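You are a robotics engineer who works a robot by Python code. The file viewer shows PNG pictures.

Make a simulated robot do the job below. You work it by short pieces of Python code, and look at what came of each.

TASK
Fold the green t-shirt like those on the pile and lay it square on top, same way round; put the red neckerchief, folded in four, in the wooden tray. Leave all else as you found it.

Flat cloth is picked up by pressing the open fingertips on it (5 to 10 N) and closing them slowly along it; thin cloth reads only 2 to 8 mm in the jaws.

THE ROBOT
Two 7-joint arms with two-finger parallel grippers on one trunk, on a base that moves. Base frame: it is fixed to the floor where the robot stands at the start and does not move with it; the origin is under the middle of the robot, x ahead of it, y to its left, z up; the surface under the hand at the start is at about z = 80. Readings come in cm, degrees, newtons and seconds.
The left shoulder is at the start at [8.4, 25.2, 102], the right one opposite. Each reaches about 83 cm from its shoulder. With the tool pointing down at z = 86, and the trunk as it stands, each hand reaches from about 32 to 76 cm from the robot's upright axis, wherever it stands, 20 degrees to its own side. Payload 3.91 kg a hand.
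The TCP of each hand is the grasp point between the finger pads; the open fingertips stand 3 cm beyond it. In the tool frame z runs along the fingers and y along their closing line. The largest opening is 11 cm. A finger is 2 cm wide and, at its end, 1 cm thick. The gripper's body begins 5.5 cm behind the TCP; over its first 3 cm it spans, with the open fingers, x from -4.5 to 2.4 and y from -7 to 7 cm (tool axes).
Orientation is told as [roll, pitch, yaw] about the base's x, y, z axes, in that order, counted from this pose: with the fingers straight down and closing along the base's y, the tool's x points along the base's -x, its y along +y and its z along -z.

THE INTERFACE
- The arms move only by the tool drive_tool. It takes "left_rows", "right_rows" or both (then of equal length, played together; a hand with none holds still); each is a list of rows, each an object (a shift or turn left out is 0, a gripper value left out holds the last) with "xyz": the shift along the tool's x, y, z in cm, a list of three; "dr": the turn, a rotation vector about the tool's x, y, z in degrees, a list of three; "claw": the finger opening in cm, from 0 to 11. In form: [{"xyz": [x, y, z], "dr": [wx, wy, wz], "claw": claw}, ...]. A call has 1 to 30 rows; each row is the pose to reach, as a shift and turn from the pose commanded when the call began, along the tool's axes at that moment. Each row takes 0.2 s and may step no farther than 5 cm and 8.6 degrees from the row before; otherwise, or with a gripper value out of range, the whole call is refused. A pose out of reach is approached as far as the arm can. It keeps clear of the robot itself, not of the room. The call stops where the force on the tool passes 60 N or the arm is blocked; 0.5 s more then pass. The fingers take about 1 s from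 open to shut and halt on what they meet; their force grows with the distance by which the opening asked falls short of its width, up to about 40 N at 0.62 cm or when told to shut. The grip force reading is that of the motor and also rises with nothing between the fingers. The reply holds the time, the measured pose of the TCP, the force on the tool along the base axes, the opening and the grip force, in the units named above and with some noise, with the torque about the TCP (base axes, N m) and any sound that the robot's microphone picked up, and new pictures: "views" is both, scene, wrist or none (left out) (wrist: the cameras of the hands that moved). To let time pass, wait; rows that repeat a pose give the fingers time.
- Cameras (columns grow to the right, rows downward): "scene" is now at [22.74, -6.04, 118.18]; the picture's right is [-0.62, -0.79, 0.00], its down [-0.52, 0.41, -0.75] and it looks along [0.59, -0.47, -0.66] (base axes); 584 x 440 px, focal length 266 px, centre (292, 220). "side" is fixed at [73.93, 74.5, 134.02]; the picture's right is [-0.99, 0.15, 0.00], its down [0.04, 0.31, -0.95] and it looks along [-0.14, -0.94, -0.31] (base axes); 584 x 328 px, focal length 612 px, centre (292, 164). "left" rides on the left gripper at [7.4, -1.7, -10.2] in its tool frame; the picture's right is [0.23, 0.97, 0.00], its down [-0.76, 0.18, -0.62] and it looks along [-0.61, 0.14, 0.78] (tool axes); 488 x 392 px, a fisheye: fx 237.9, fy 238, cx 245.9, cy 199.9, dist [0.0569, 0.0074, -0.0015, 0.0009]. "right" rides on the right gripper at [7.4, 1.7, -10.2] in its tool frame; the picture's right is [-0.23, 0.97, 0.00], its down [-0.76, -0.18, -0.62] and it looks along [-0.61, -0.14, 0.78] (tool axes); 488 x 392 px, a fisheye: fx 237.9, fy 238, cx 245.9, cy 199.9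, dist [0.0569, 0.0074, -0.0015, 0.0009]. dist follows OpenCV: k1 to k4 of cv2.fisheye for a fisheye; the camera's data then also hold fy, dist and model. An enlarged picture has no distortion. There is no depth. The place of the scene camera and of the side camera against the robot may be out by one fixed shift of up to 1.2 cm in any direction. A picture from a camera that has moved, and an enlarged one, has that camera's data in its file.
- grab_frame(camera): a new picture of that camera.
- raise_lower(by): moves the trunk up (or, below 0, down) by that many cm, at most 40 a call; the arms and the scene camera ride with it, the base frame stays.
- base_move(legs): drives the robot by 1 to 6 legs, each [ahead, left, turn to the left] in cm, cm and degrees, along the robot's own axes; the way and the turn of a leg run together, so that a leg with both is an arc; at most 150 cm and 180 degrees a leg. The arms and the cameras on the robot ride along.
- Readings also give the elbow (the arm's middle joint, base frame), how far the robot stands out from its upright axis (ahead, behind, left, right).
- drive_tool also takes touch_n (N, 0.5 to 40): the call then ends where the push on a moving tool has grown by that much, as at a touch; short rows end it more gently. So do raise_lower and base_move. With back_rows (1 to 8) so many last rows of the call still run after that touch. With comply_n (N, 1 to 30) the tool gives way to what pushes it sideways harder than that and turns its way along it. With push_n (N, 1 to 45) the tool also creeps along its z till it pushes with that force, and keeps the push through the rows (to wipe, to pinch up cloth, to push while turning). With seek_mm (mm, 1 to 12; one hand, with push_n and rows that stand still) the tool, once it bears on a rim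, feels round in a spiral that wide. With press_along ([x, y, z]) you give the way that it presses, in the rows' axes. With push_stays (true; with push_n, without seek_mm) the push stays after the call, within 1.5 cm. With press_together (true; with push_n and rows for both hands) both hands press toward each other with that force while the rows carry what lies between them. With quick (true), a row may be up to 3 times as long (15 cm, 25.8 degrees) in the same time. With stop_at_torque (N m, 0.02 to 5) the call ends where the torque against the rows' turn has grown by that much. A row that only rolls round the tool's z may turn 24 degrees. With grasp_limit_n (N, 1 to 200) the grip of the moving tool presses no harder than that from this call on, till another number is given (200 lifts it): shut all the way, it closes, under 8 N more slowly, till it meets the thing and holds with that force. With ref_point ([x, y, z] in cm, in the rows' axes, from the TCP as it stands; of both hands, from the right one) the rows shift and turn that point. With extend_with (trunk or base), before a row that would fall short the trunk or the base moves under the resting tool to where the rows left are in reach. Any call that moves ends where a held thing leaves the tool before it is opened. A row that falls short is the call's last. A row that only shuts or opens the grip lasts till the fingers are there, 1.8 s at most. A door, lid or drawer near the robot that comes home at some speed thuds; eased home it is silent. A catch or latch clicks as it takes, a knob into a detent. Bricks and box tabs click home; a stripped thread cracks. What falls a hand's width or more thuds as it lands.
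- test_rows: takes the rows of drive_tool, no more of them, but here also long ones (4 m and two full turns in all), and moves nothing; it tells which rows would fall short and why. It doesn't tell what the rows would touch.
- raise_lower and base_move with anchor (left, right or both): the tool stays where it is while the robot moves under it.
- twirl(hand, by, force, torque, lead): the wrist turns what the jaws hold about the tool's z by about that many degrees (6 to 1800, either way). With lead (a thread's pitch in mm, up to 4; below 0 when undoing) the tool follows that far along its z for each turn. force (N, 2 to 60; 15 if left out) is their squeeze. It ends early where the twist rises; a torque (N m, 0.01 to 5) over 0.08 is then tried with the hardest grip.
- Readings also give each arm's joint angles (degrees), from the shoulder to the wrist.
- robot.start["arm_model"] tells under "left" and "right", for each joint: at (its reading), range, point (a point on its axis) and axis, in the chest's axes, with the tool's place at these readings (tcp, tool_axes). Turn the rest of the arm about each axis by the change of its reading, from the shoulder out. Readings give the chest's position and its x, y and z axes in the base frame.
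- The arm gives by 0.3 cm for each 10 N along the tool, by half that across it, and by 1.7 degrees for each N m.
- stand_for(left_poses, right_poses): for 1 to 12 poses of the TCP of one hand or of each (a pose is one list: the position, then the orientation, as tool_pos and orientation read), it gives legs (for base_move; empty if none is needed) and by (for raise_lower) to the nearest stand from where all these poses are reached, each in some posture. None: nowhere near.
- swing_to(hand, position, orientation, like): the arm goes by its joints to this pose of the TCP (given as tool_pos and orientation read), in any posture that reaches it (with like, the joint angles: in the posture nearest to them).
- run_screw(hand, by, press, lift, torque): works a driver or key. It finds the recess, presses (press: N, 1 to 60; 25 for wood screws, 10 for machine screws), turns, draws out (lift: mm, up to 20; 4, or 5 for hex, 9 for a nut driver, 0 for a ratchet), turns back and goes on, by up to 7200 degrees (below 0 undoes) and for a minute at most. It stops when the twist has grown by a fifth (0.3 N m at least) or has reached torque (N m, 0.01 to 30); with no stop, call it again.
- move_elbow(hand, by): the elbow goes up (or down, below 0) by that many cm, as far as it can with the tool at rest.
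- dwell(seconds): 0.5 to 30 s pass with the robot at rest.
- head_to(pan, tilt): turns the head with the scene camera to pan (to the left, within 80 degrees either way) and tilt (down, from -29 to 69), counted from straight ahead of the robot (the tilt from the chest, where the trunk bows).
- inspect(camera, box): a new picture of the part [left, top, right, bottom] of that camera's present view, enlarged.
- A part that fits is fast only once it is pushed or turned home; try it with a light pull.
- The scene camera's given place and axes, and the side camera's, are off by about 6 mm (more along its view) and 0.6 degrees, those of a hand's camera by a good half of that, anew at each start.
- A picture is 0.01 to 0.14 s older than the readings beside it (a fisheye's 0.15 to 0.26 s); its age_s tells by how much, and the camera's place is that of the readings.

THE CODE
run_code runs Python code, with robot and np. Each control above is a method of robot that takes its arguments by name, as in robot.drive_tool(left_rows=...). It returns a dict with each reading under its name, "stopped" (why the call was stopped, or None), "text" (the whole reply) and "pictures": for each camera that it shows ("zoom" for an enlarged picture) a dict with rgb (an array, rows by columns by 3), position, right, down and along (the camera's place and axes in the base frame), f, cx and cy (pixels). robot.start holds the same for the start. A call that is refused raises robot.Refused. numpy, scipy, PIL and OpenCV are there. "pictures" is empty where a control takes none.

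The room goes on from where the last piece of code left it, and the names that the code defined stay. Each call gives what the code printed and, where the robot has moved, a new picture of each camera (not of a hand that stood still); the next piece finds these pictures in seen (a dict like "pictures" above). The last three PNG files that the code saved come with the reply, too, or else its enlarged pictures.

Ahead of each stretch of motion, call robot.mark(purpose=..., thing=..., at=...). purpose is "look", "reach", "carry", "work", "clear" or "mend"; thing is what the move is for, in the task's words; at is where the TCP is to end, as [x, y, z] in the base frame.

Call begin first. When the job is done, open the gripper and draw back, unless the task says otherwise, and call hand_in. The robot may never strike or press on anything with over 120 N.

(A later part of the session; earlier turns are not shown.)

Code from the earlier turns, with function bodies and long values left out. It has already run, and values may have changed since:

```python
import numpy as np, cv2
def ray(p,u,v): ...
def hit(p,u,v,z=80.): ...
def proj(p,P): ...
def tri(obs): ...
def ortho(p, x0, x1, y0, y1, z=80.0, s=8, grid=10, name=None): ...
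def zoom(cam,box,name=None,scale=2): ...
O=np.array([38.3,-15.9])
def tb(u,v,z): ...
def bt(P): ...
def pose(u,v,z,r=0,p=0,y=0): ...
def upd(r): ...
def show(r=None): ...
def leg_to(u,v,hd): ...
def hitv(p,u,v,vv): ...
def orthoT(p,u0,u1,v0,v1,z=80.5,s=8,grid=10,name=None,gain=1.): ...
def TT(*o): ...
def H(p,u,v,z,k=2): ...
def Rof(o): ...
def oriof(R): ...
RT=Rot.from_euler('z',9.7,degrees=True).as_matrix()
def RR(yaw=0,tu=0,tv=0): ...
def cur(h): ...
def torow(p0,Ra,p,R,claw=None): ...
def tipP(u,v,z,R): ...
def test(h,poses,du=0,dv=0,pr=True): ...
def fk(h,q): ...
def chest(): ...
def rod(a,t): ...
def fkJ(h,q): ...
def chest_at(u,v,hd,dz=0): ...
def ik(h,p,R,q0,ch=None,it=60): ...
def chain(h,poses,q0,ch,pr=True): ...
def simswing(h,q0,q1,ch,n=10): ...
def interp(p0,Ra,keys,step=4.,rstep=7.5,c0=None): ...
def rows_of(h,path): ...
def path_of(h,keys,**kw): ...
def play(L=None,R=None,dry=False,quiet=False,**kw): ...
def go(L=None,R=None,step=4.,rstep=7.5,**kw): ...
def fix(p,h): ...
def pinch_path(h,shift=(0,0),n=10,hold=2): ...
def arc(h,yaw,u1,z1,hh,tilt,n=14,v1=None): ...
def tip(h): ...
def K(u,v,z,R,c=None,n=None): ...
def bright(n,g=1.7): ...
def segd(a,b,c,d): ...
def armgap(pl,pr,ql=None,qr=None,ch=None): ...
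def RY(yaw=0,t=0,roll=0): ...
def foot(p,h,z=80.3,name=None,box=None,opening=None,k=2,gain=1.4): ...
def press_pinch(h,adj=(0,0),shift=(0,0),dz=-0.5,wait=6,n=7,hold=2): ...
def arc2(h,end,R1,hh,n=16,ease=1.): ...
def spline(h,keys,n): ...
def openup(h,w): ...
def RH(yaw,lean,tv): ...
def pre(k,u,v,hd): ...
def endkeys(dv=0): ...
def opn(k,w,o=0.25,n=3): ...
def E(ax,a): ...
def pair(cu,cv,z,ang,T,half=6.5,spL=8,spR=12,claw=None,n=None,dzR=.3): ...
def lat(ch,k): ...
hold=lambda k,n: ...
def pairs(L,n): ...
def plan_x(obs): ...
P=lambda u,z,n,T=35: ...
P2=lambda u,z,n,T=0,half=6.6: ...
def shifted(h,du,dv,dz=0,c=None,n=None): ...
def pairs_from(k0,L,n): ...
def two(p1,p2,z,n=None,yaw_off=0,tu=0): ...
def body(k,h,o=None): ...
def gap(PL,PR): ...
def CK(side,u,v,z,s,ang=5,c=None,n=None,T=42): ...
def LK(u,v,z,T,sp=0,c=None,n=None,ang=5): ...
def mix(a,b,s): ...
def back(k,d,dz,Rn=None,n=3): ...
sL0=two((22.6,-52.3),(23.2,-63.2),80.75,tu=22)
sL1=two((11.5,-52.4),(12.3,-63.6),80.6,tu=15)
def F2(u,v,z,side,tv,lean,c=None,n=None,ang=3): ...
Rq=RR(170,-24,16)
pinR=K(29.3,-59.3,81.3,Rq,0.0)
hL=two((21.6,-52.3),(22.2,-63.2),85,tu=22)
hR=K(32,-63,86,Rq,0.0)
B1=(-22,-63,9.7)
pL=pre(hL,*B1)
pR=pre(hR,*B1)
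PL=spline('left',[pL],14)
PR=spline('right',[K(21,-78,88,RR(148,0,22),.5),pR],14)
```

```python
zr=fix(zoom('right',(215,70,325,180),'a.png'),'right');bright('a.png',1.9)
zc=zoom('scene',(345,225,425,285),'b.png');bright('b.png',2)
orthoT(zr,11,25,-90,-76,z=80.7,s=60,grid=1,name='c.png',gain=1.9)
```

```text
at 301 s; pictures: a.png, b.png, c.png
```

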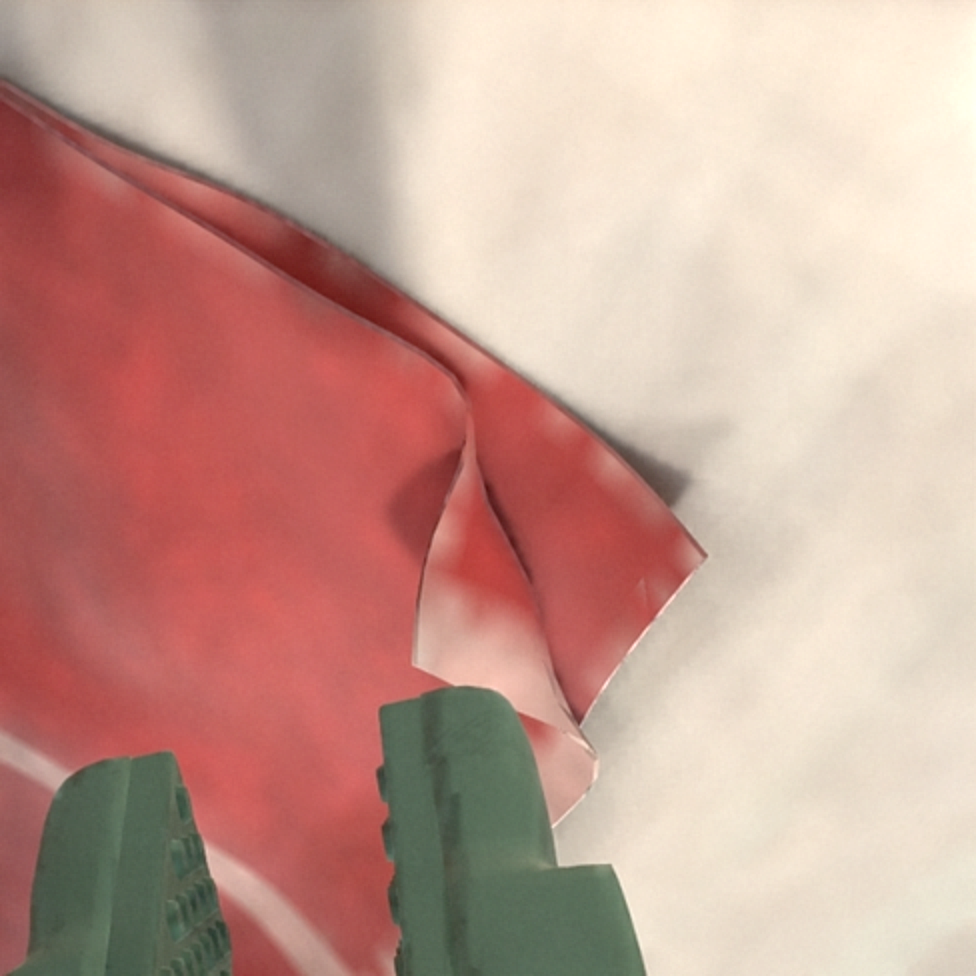

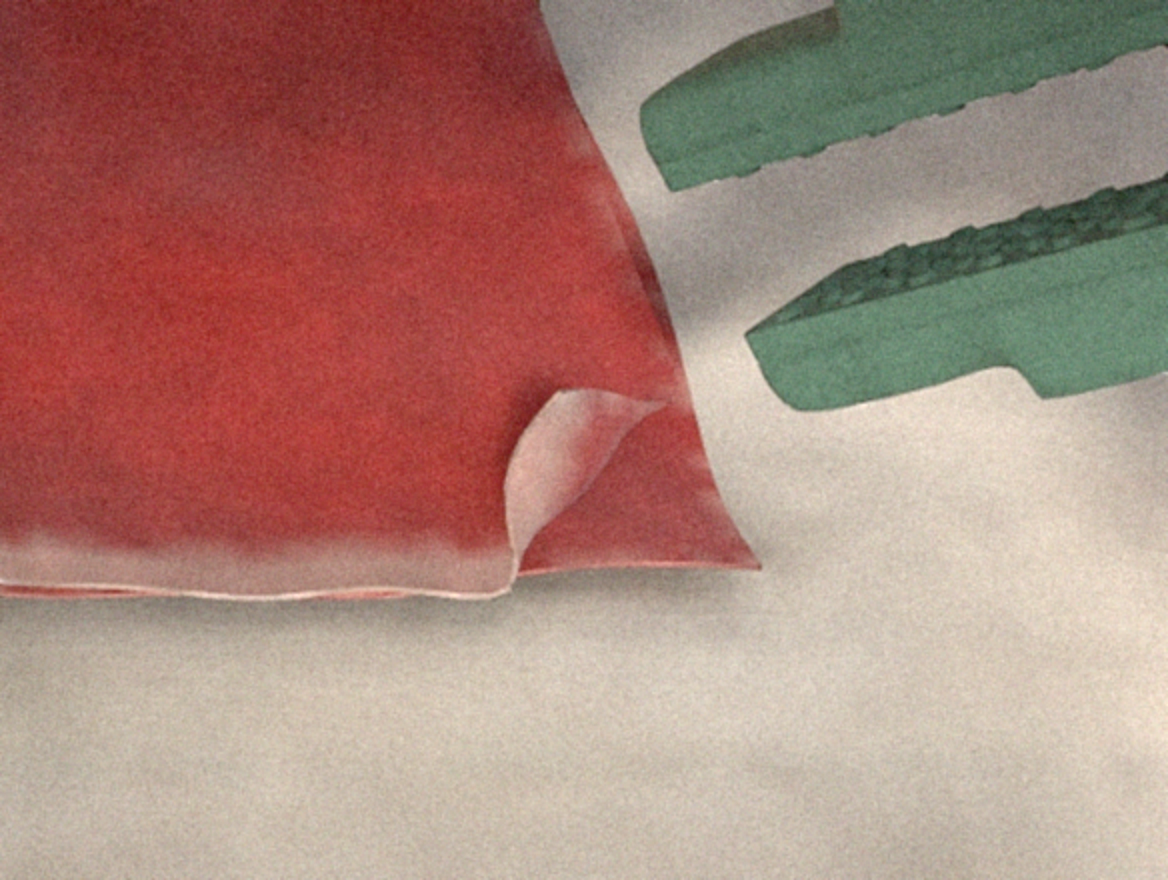

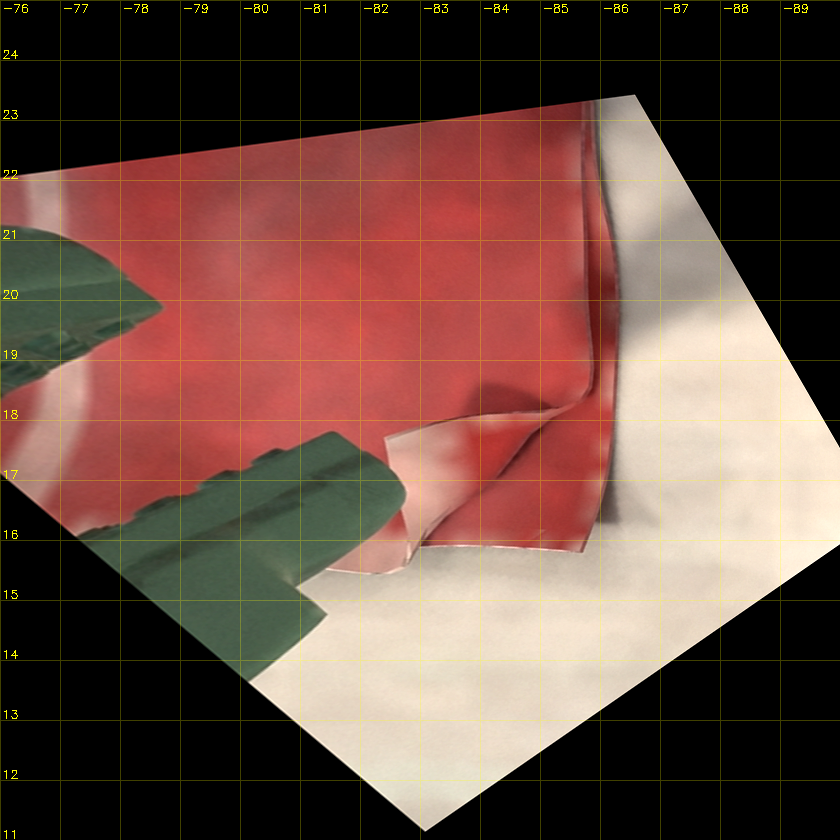

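```python
Rs=RR(135,-1.6,-1.6)
k0=K(19.5,-81.3,80.9,Rs,1.5)
PR=spline('right',[K(19.3,-81.6,83.6,RR(134,5,5),1.5),k0],9)
r=play(None,PR,dry=True)
robot.mark(purpose='work',thing='red neckerchief',at=[float(x) for x in k0[0]])
r=play(None,PR,quiet=True)
k0=(cur('right')[0],Rs,None,4);y=Rs[:,1]*np.sign(Rs[2,1]);print('outward',bt(y+np.r_[O[:2],0]))
k1=(k0[0]+y*2.85,Rs,7.2,7)
r=go(None,[k0,k1],push_n=5)
zr=fix(zoom('right',(150,70,370,230),'a.png'),'right');bright('a.png',1.9)
pS=zoom('side',(160,140,290,213),'c.png');bright('c.png',1.6)
```

```text
9 rows: every row is in reach
TEXT ["right joints allow a turn about the tool's z of: [230.0, -100.0]"]
outward [-0.70655544 -0.70655544  0.03948203]
t 306.1 stopped None
left uvz [ 15.3  -50.85  87.17] ori [33.3, 0.4, -75.1] F [-0.7, 1.4, 0.2] open 1.51 grip 0.1 q [133.3, 46.2, -99.6, 136.4, 59.0, -87.1, 7.0]
right uvz [ 17.61 -83.2   83.51] ori [1.6, 0.1, 144.6] F [0.9, 1.0, 3.4] open 7.25 grip 0.5 q [120.5, 36.4, -86.3, 108.4, 88.4, -93.9, -62.7]
base uv [-31.2 -68.8] 10.0 chest [25.49, -87.9, 104.08] bow 33.5
TEXT ["right joints allow a turn about the tool's z of: [230.0, -110.0]"]
at 306 s; pictures: scene, right, side, a.png, c.png
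```

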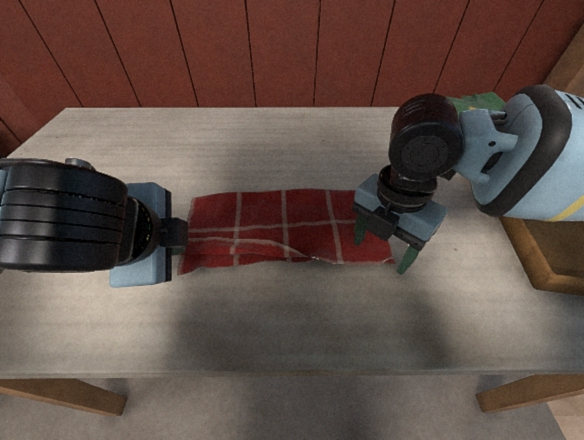

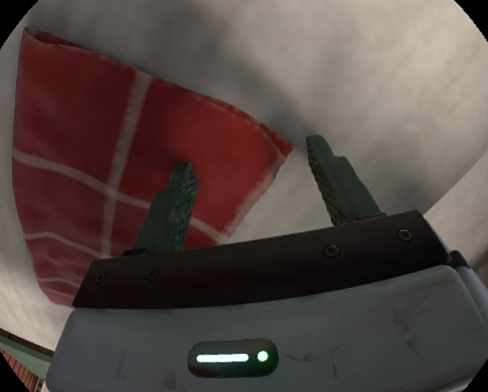

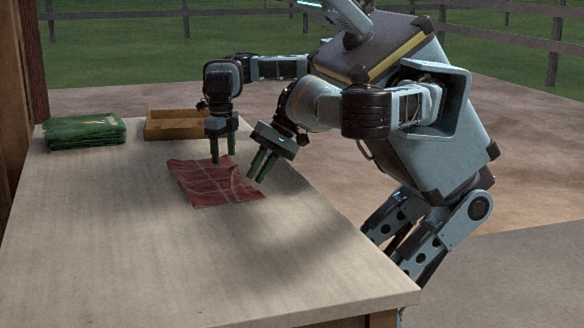

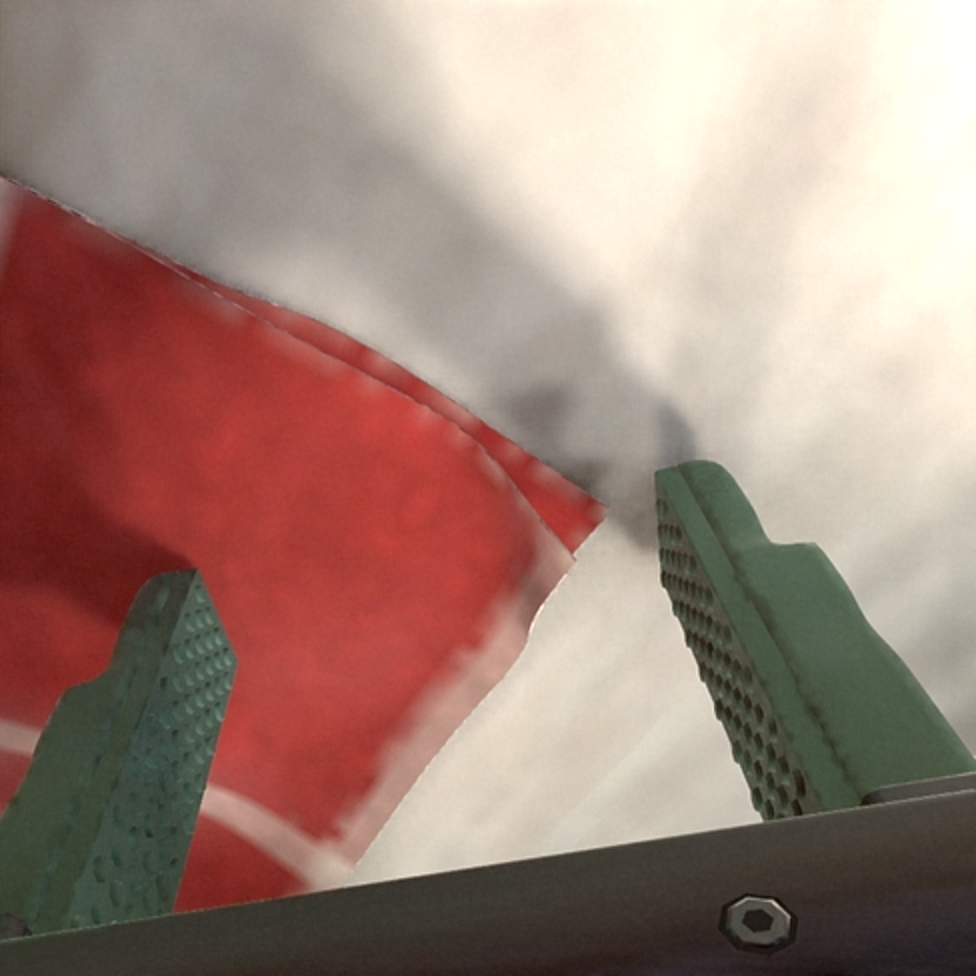

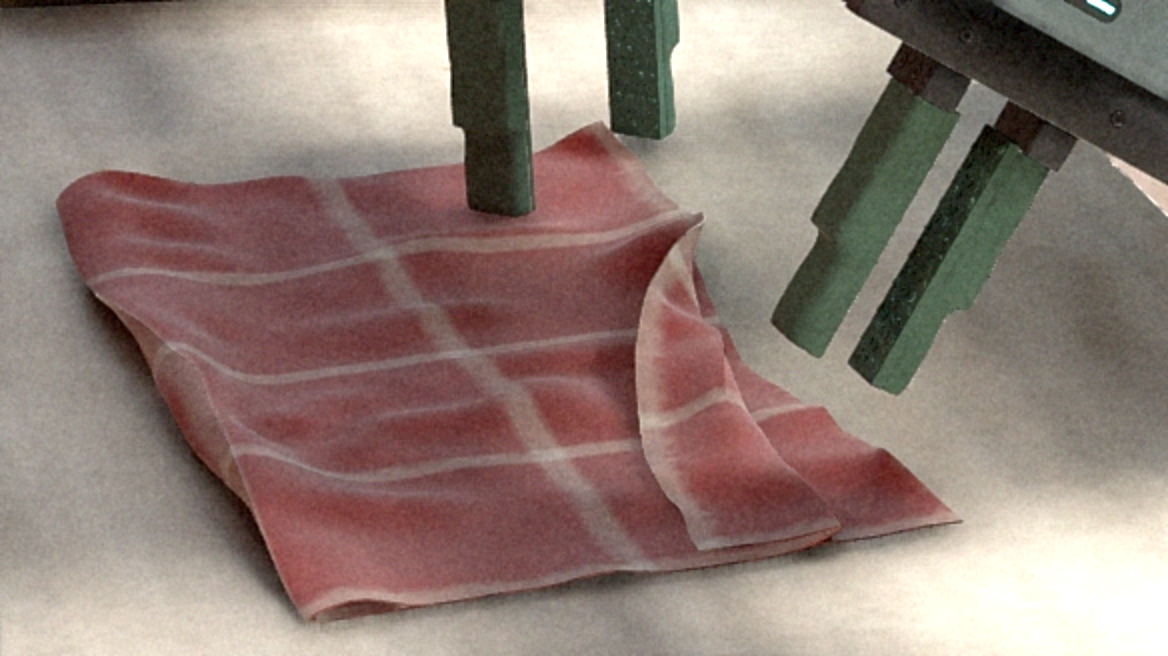

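```python
PL=spline('left',[pL],14);PR=spline('right',[K(18.3,-82,84.5,RR(138,-3,1),6),K(21,-74,87,RR(155,-14,10),2),pR],14)
print(gap(PL,PR));r=play(PL,PR,dry=True)
if 'every row' in r['text']:
    robot.mark(purpose='reach',thing='red neckerchief',at=[float(x) for x in pinR[0]])
    r=play(PL,PR,quiet=True)
    r=upd(robot.base_move(legs=[leg_to(*B1)]));show(r)
    zl=fix(zoom('left',(90,40,400,270)),'left');orthoT(zl,10,36,-74,-44,z=80.5,s=32,grid=1,name='a.png',gain=1.4)
    zr=fix(zoom('right',(90,20,400,270)),'right');orthoT(zr,10,36,-74,-44,z=80.5,s=32,grid=1,name='b.png',gain=1.6)
```

```text
[17.6, 16.6, 15.5, 14.1, 12.6, 11.3, 10.2, 9.4, 8.9, 8.5, 8.3, 8.4, 8.0, 7.6]
14 rows: every row is in reach
TEXT ["left joints allow a turn about the tool's z of: [280.0, -70.0]", "right joints allow a turn about the tool's z of: [310.0, -60.0]"]
t 310.9 stopped None
left uvz [ 20.78 -57.52  87.86] ori [-1.2, -21.9, 13.2] F [-0.4, 0.9, 0.1] open 9.91 grip 0.0 q [121.9, 23.4, -83.0, 126.6, 70.4, -100.6, 103.0]
right uvz [ 33.05 -63.58  88.27] ori [-11.7, -26.4, -177.5] F [0.0, 0.2, -0.4] open 0.0 grip 31.0 q [118.6, 9.0, -75.3, 61.6, 107.7, -101.5, -113.4]
base uv [-22.1 -63.3] 10.2 chest [33.55, -80.62, 104.02] bow 33.5
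at 311 s; pictures: scene, right, left, side, a.png, b.png
```

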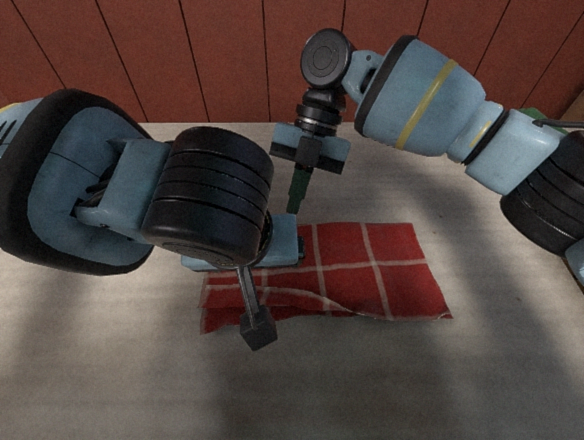

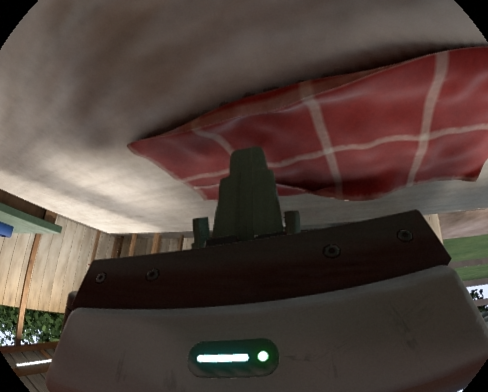

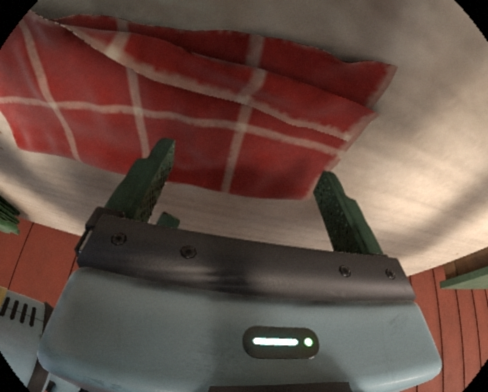

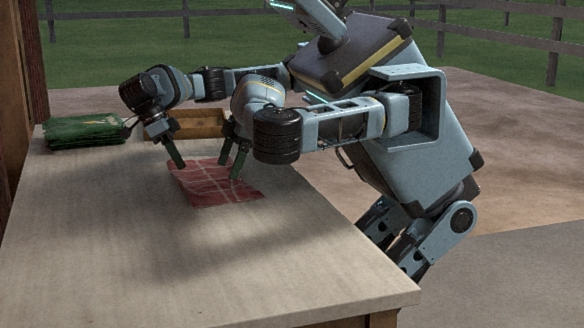

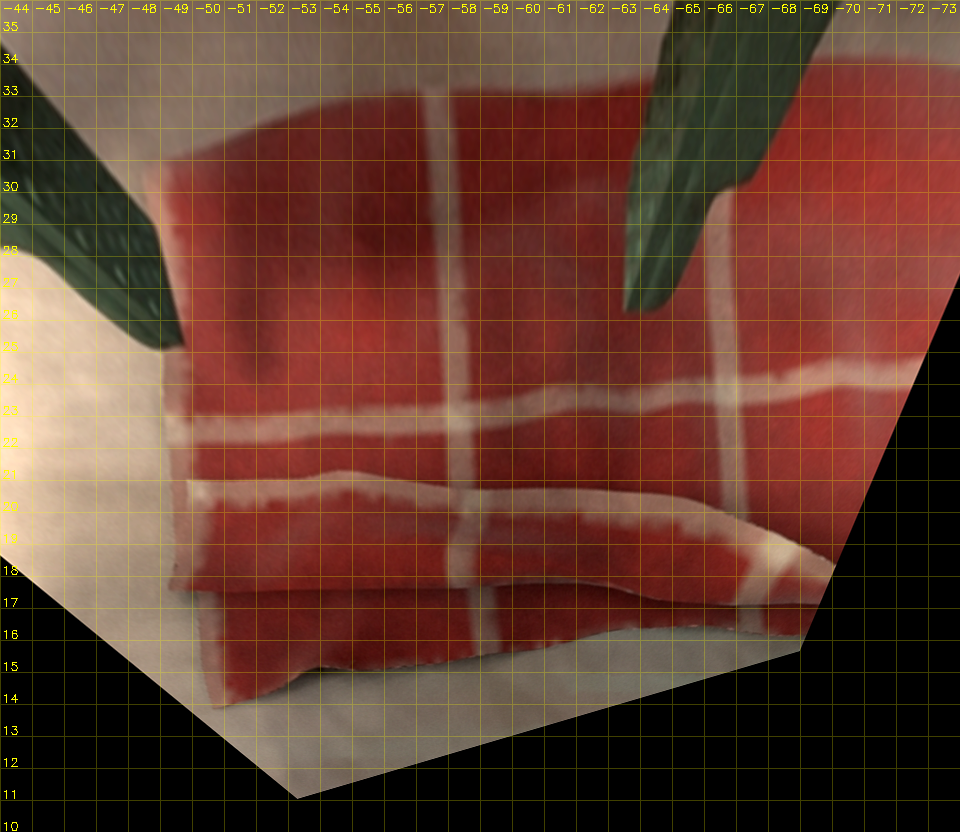

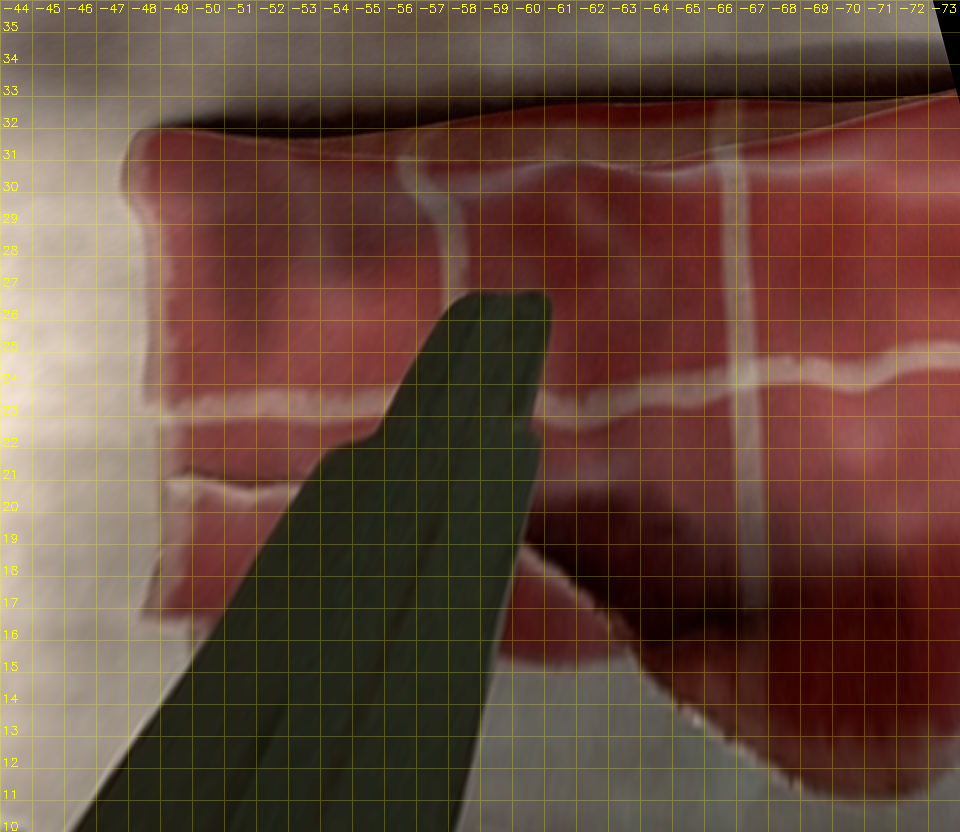

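```python
pinR=K(28.9,-58.5,81.4,Rq,0.0)
sL0=two((22.7,-51.7),(23.1,-63.2),80.62,tu=22);sL1=two((11.8,-52.2),(12.6,-63.7),80.5,tu=16)
PL=spline('left',[two((22.5,-51.7),(22.9,-63.2),82.5,tu=22)],6);PR=spline('right',[K(29.7,-59.2,83,Rq,0),pinR],6)
print(gap(PL,PR),gap([sL0],[K(28.6,-58.3,80.8,Rq,0)]))
robot.mark(purpose='reach',thing='red neckerchief',at=[float(x) for x in pinR[0]])
r=play(PL,PR,quiet=True)
r=go(None,[hold(pinR,4)],push_n=7,push_stays=True)
robot.mark(purpose='work',thing='red neckerchief',at=[float(x) for x in sL1[0]])
r=go([sL0+(2,),hold(sL0,1),sL1+(11,)],None)
pS=zoom('side',(160,140,290,213),'c.png');bright('c.png',1.6)
zl=fix(zoom('left',(90,100,400,290),'a.png'),'left');bright('a.png',1.6)
```

```text
[6.9, 6.3, 5.5, 4.9, 4.2, 3.7] [3.0]
TEXT ["left joints allow a turn about the tool's z of: [280.0, -80.0]", "right joints allow a turn about the tool's z of: [300.0, -60.0]"]
t 314.1 stopped None
left uvz [ 21.64 -57.42  85.23] ori [-0.6, -21.9, 11.9] F [-0.3, 0.9, 0.3] open 10.5 grip 0.0 q [119.4, 23.8, -85.6, 125.4, 66.3, -98.6, 100.7]
right uvz [ 29.78 -59.13  83.52] ori [-12.4, -26.0, -177.7] F [1.3, -1.2, 6.7] open 0.0 grip 31.3 q [113.0, 6.8, -76.3, 67.9, 103.7, -94.6, -107.5]
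base uv [-22.  -63.3] 10.2 chest [33.58, -80.59, 104.02] bow 33.5
TEXT ["right joints allow a turn about the tool's z of: [300.0, -60.0]"]
t 317.3 stopped None
left uvz [ 11.3  -57.89  83.45] ori [-1.4, -16.1, 13.6] F [-0.3, 0.8, -0.3] open 10.5 grip 0.0 q [121.1, 19.1, -90.1, 138.6, 72.8, -98.9, 121.5]
right uvz [ 29.7  -59.1   83.49] ori [-12.6, -25.9, -177.6] F [-0.2, -0.5, 8.1] open 0.0 grip 30.7 q [113.0, 6.9, -76.2, 68.3, 103.7, -94.5, -107.4]
base uv [-22.  -63.2] 10.2 chest [33.61, -80.59, 103.93] bow 33.6
TEXT ["left joints allow a turn about the tool's z of: [300.0, -50.0]"]
at 317 s; pictures: scene, right, left, side, c.png, a.png
```

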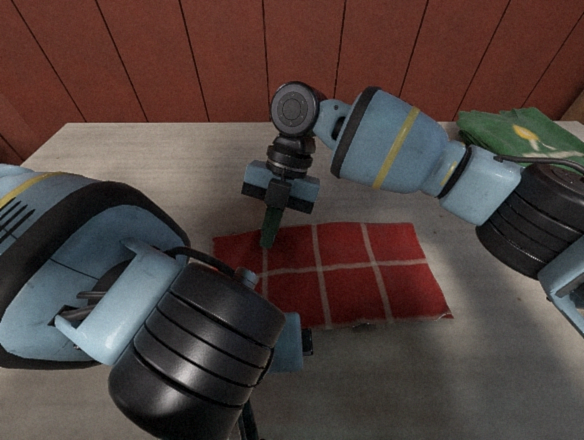

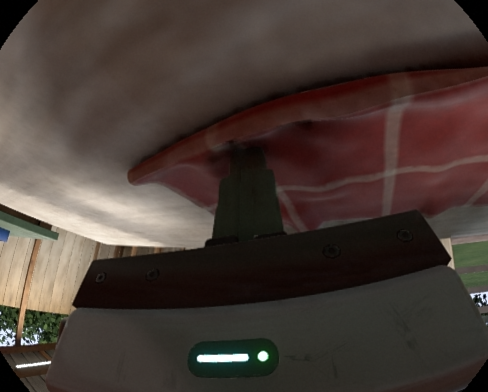

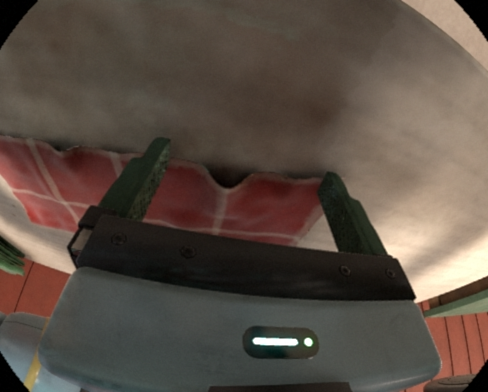

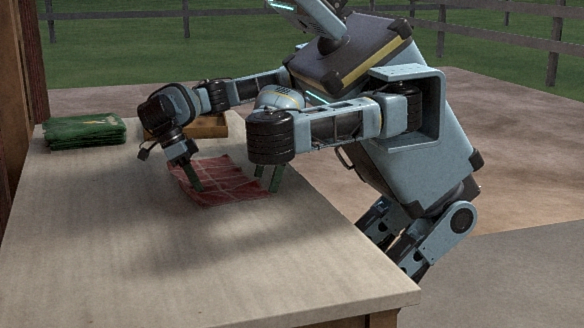

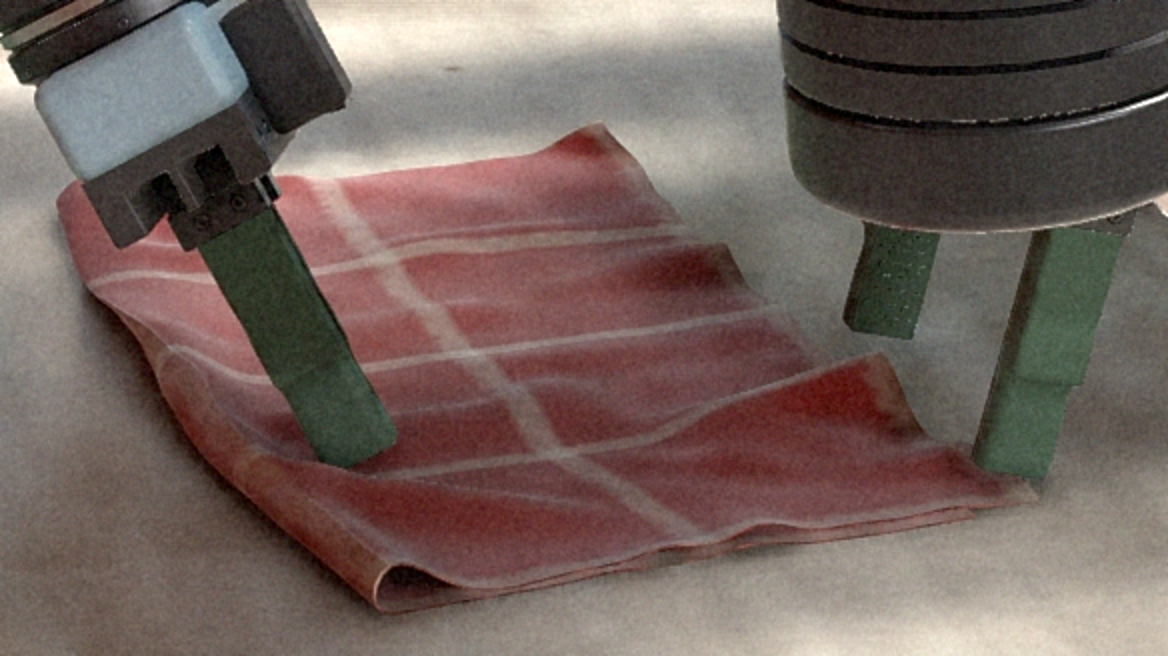

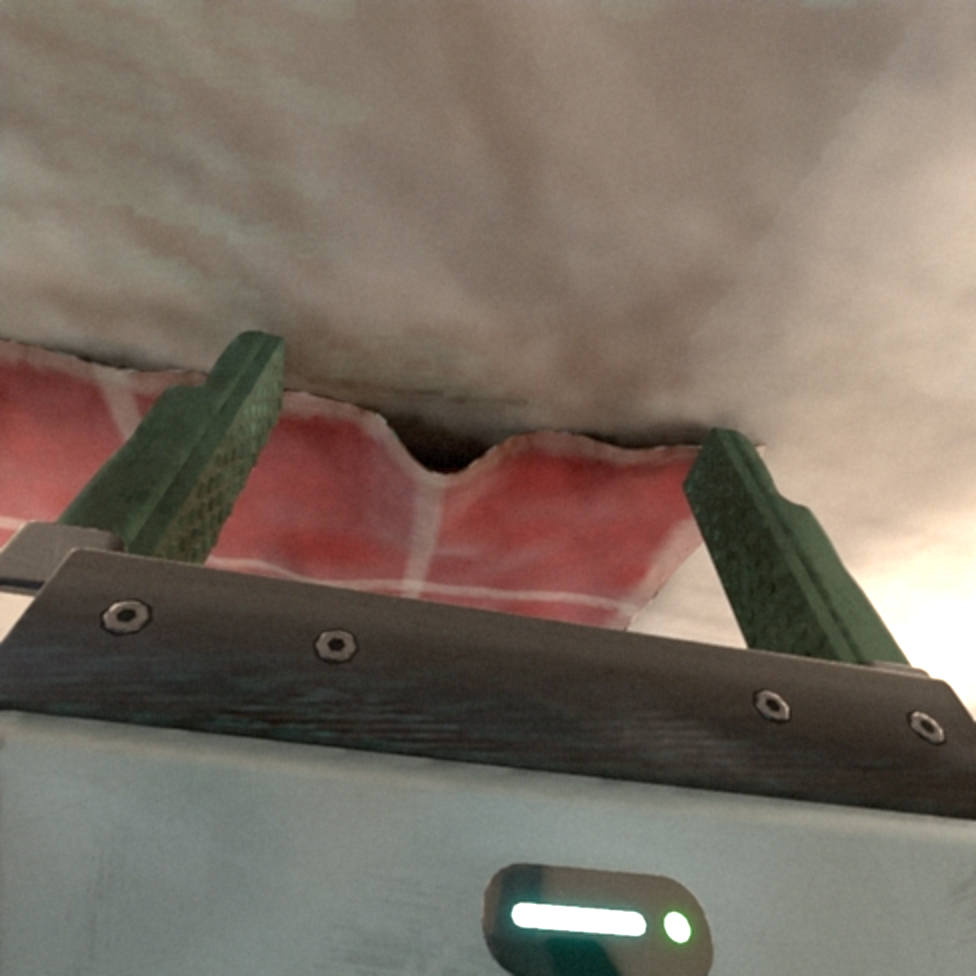

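```python
RN=lambda tv=0,lean=10,ang=4:RT@E('z',ang)@RT.T@RH(0,lean,tv)
RF=lambda tv=0,lean=-4,ang=4:RT@E('z',ang)@RT.T@RH(180,lean,tv)
kL=K(15.6,-51.8,84,RN(),3.2);kR=K(29.7,-50.5,84.5,RF(),3.2)
PL=spline('left',[K(12.3,-57,83.5,RR(4,15),9),kL],9);PR=spline('right',[K(29.8,-58,84.2,RR(174,-19,12),.8),kR],9)
print(gap(PL,PR));r=play(PL,PR,dry=True)
if 'every row' in r['text'] and min(gap(PL,PR))>2.9:
    robot.mark(purpose='reach',thing='red neckerchief',at=[float(x) for x in kL[0]])
    r=play(PL,PR)
    zl=fix(zoom('left',(150,60,350,250)),'left');zr=fix(zoom('right',(150,60,350,250)),'right')
    foot(zl,'left',80.3,'a.png',gain=1.5);foot(zr,'right',80.6,'b.png',gain=1.7)
    pS=zoom('side',(160,150,290,223),'c.png');bright('c.png',1.6)
```

```text
[12.1, 12.0, 11.5, 10.7, 9.7, 8.5, 7.2, 5.7, 4.1]
9 rows: every row is in reach
t 319.8 stopped None
left uvz [ 15.1  -51.88  86.9 ] ori [0.1, -10.0, 14.0] F [-0.3, 0.2, 0.1] open 3.22 grip 0.0 q [124.2, 33.8, -84.4, 135.9, 84.5, -96.7, 105.4]
right uvz [ 29.9  -50.49  87.19] ori [-0.2, -4.2, -166.3] F [0.0, -0.4, -0.3] open 3.16 grip 0.1 q [124.4, -11.7, -84.0, 58.4, 91.1, -96.7, -113.2]
base uv [-22.  -63.3] 10.2 chest [33.59, -80.57, 104.11] bow 33.5
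TEXT ["left joints allow a turn about the tool's z of: [270.0, -70.0]", "right joints allow a turn about the tool's z of: [280.0, -50.0]"]
at 320 s; pictures: scene, right, left, side, a.png, b.png, c.png
```

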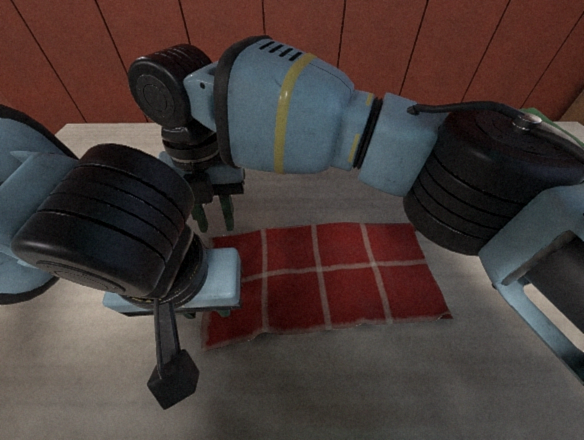

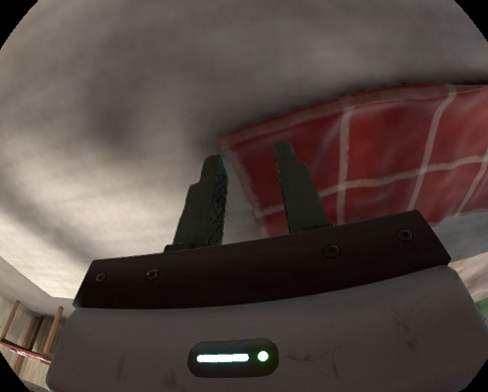

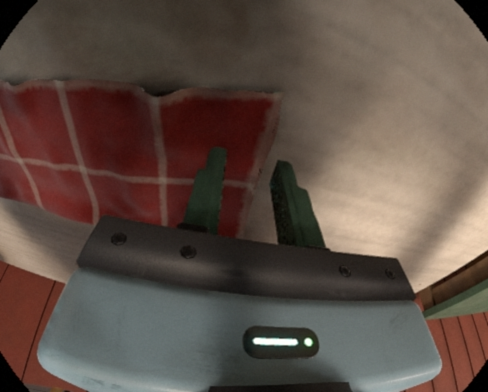

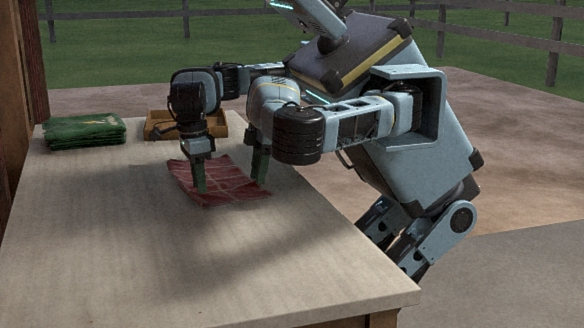

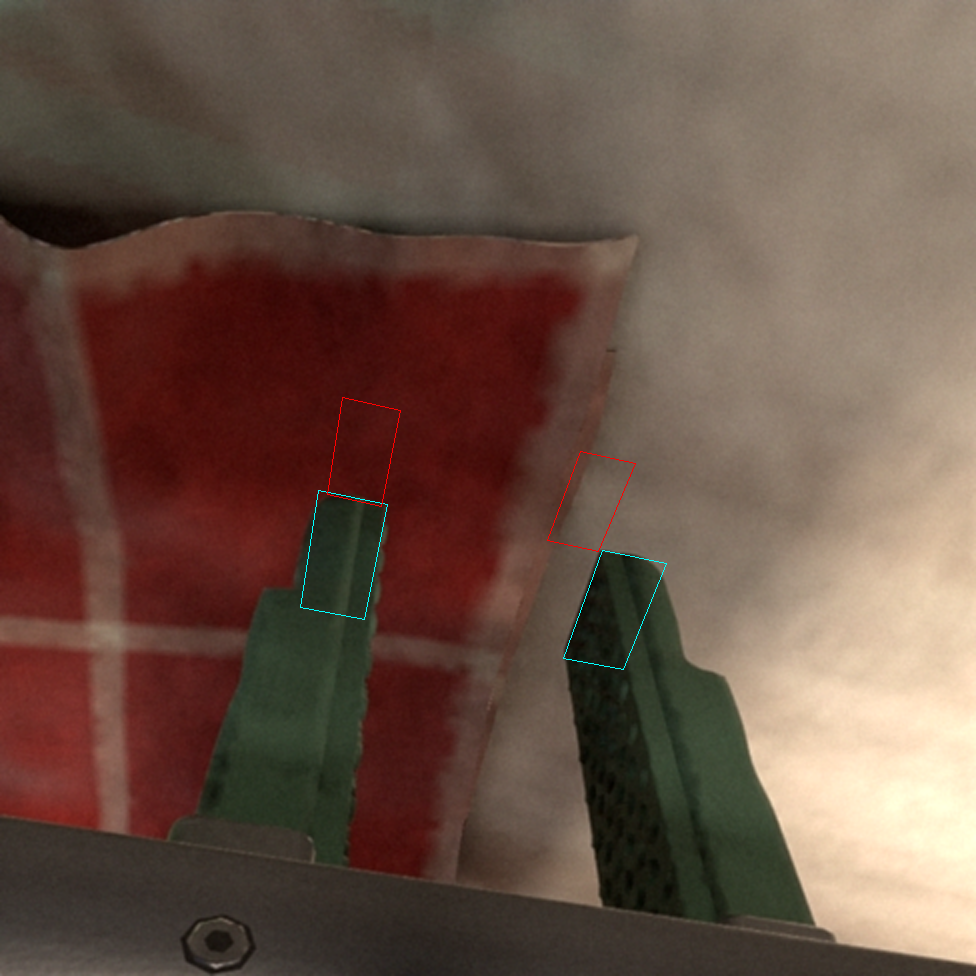

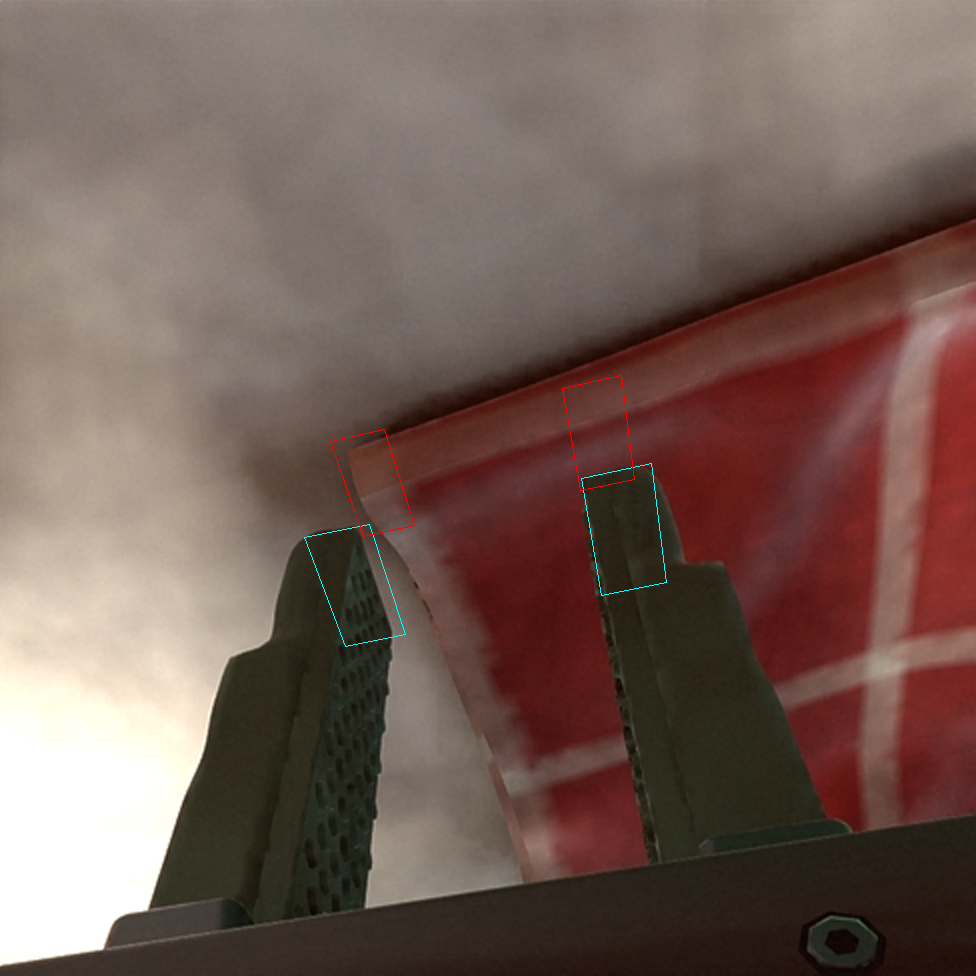

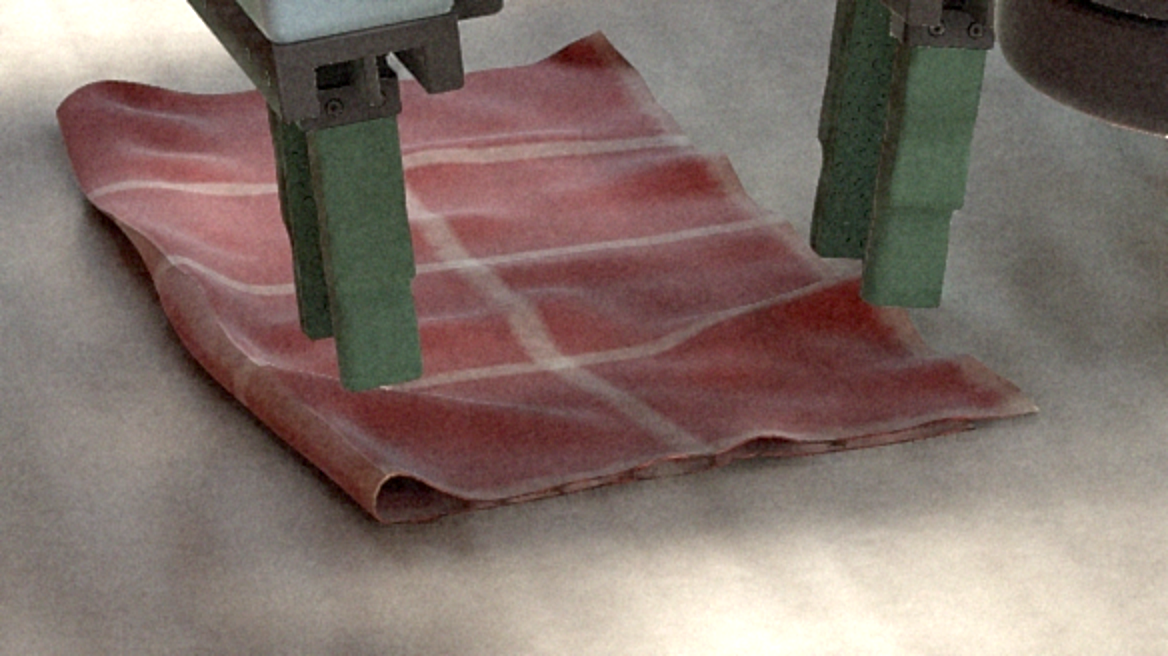

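```python
print(H(zl,638,237,80.4),H(zl,615,350,80.2),H(zl,555,520,80.3),H(zl,498,665,80.3))
print(H(zr,350,450,80.9),H(zr,362,497,81.7),H(zr,420,595,80.6),H(zr,500,780,80.6),H(zr,700,322,80.9))
cL=(15.1,-52.5);cR=(29.3,-50.8)
k1=[K(cL[0]-.2,cL[1],82,RN(),3.2,2),K(cL[0]-.05,cL[1],80.9,RN(),3.2,2)];k2=[K(cR[0]+.1,cR[1],82.4,RF(),3.2,2),K(*cR,81.2,RF(),3.2,2)]
print(gap([k1[1]],[k2[1]]))
robot.mark(purpose='reach',thing='red neckerchief',at=[float(x) for x in k1[1][0]])
r=go(k1,k2,quiet=True)
zl=fix(zoom('left',(175,85,325,235)),'left');zr=fix(zoom('right',(170,85,320,235)),'right')
foot(zl,'left',80.3,'a.png',gain=1.5);foot(zr,'right',80.6,'b.png',gain=1.9);show()
```

```text
[ 11.4 -50.8  80.4] [ 13.2 -50.4  80.2] [ 16.7 -50.1  80.3] [ 20.6 -49.9  80.3]
[ 30.2 -48.2  80.9] [ 29.7 -48.4  81.7] [ 26.7 -48.8  80.6] [ 21.2 -49.6  80.6] [ 31.4 -54.3  80.9]
[4.3]
TEXT ["left joints allow a turn about the tool's z of: [280.0, -70.0]", "right joints allow a turn about the tool's z of: [280.0, -60.0]"]
t 321.1 stopped None
left uvz [ 14.55 -52.48  83.86] ori [0.2, -10.0, 13.5] F [-0.4, 0.5, 0.2] open 3.22 grip 0.1 q [120.8, 32.5, -87.7, 136.5, 78.9, -95.5, 106.7]
right uvz [ 29.51 -50.79  84.18] ori [0.1, -3.9, -166.4] F [0.1, -0.1, -0.1] open 3.16 grip 0.0 q [121.5, -10.7, -85.6, 60.9, 88.9, -94.6, -112.0]
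base uv [-22.  -63.2] 10.2 chest [33.58, -80.55, 104.11] bow 33.5
at 321 s; pictures: scene, right, left, side, a.png, b.png
```

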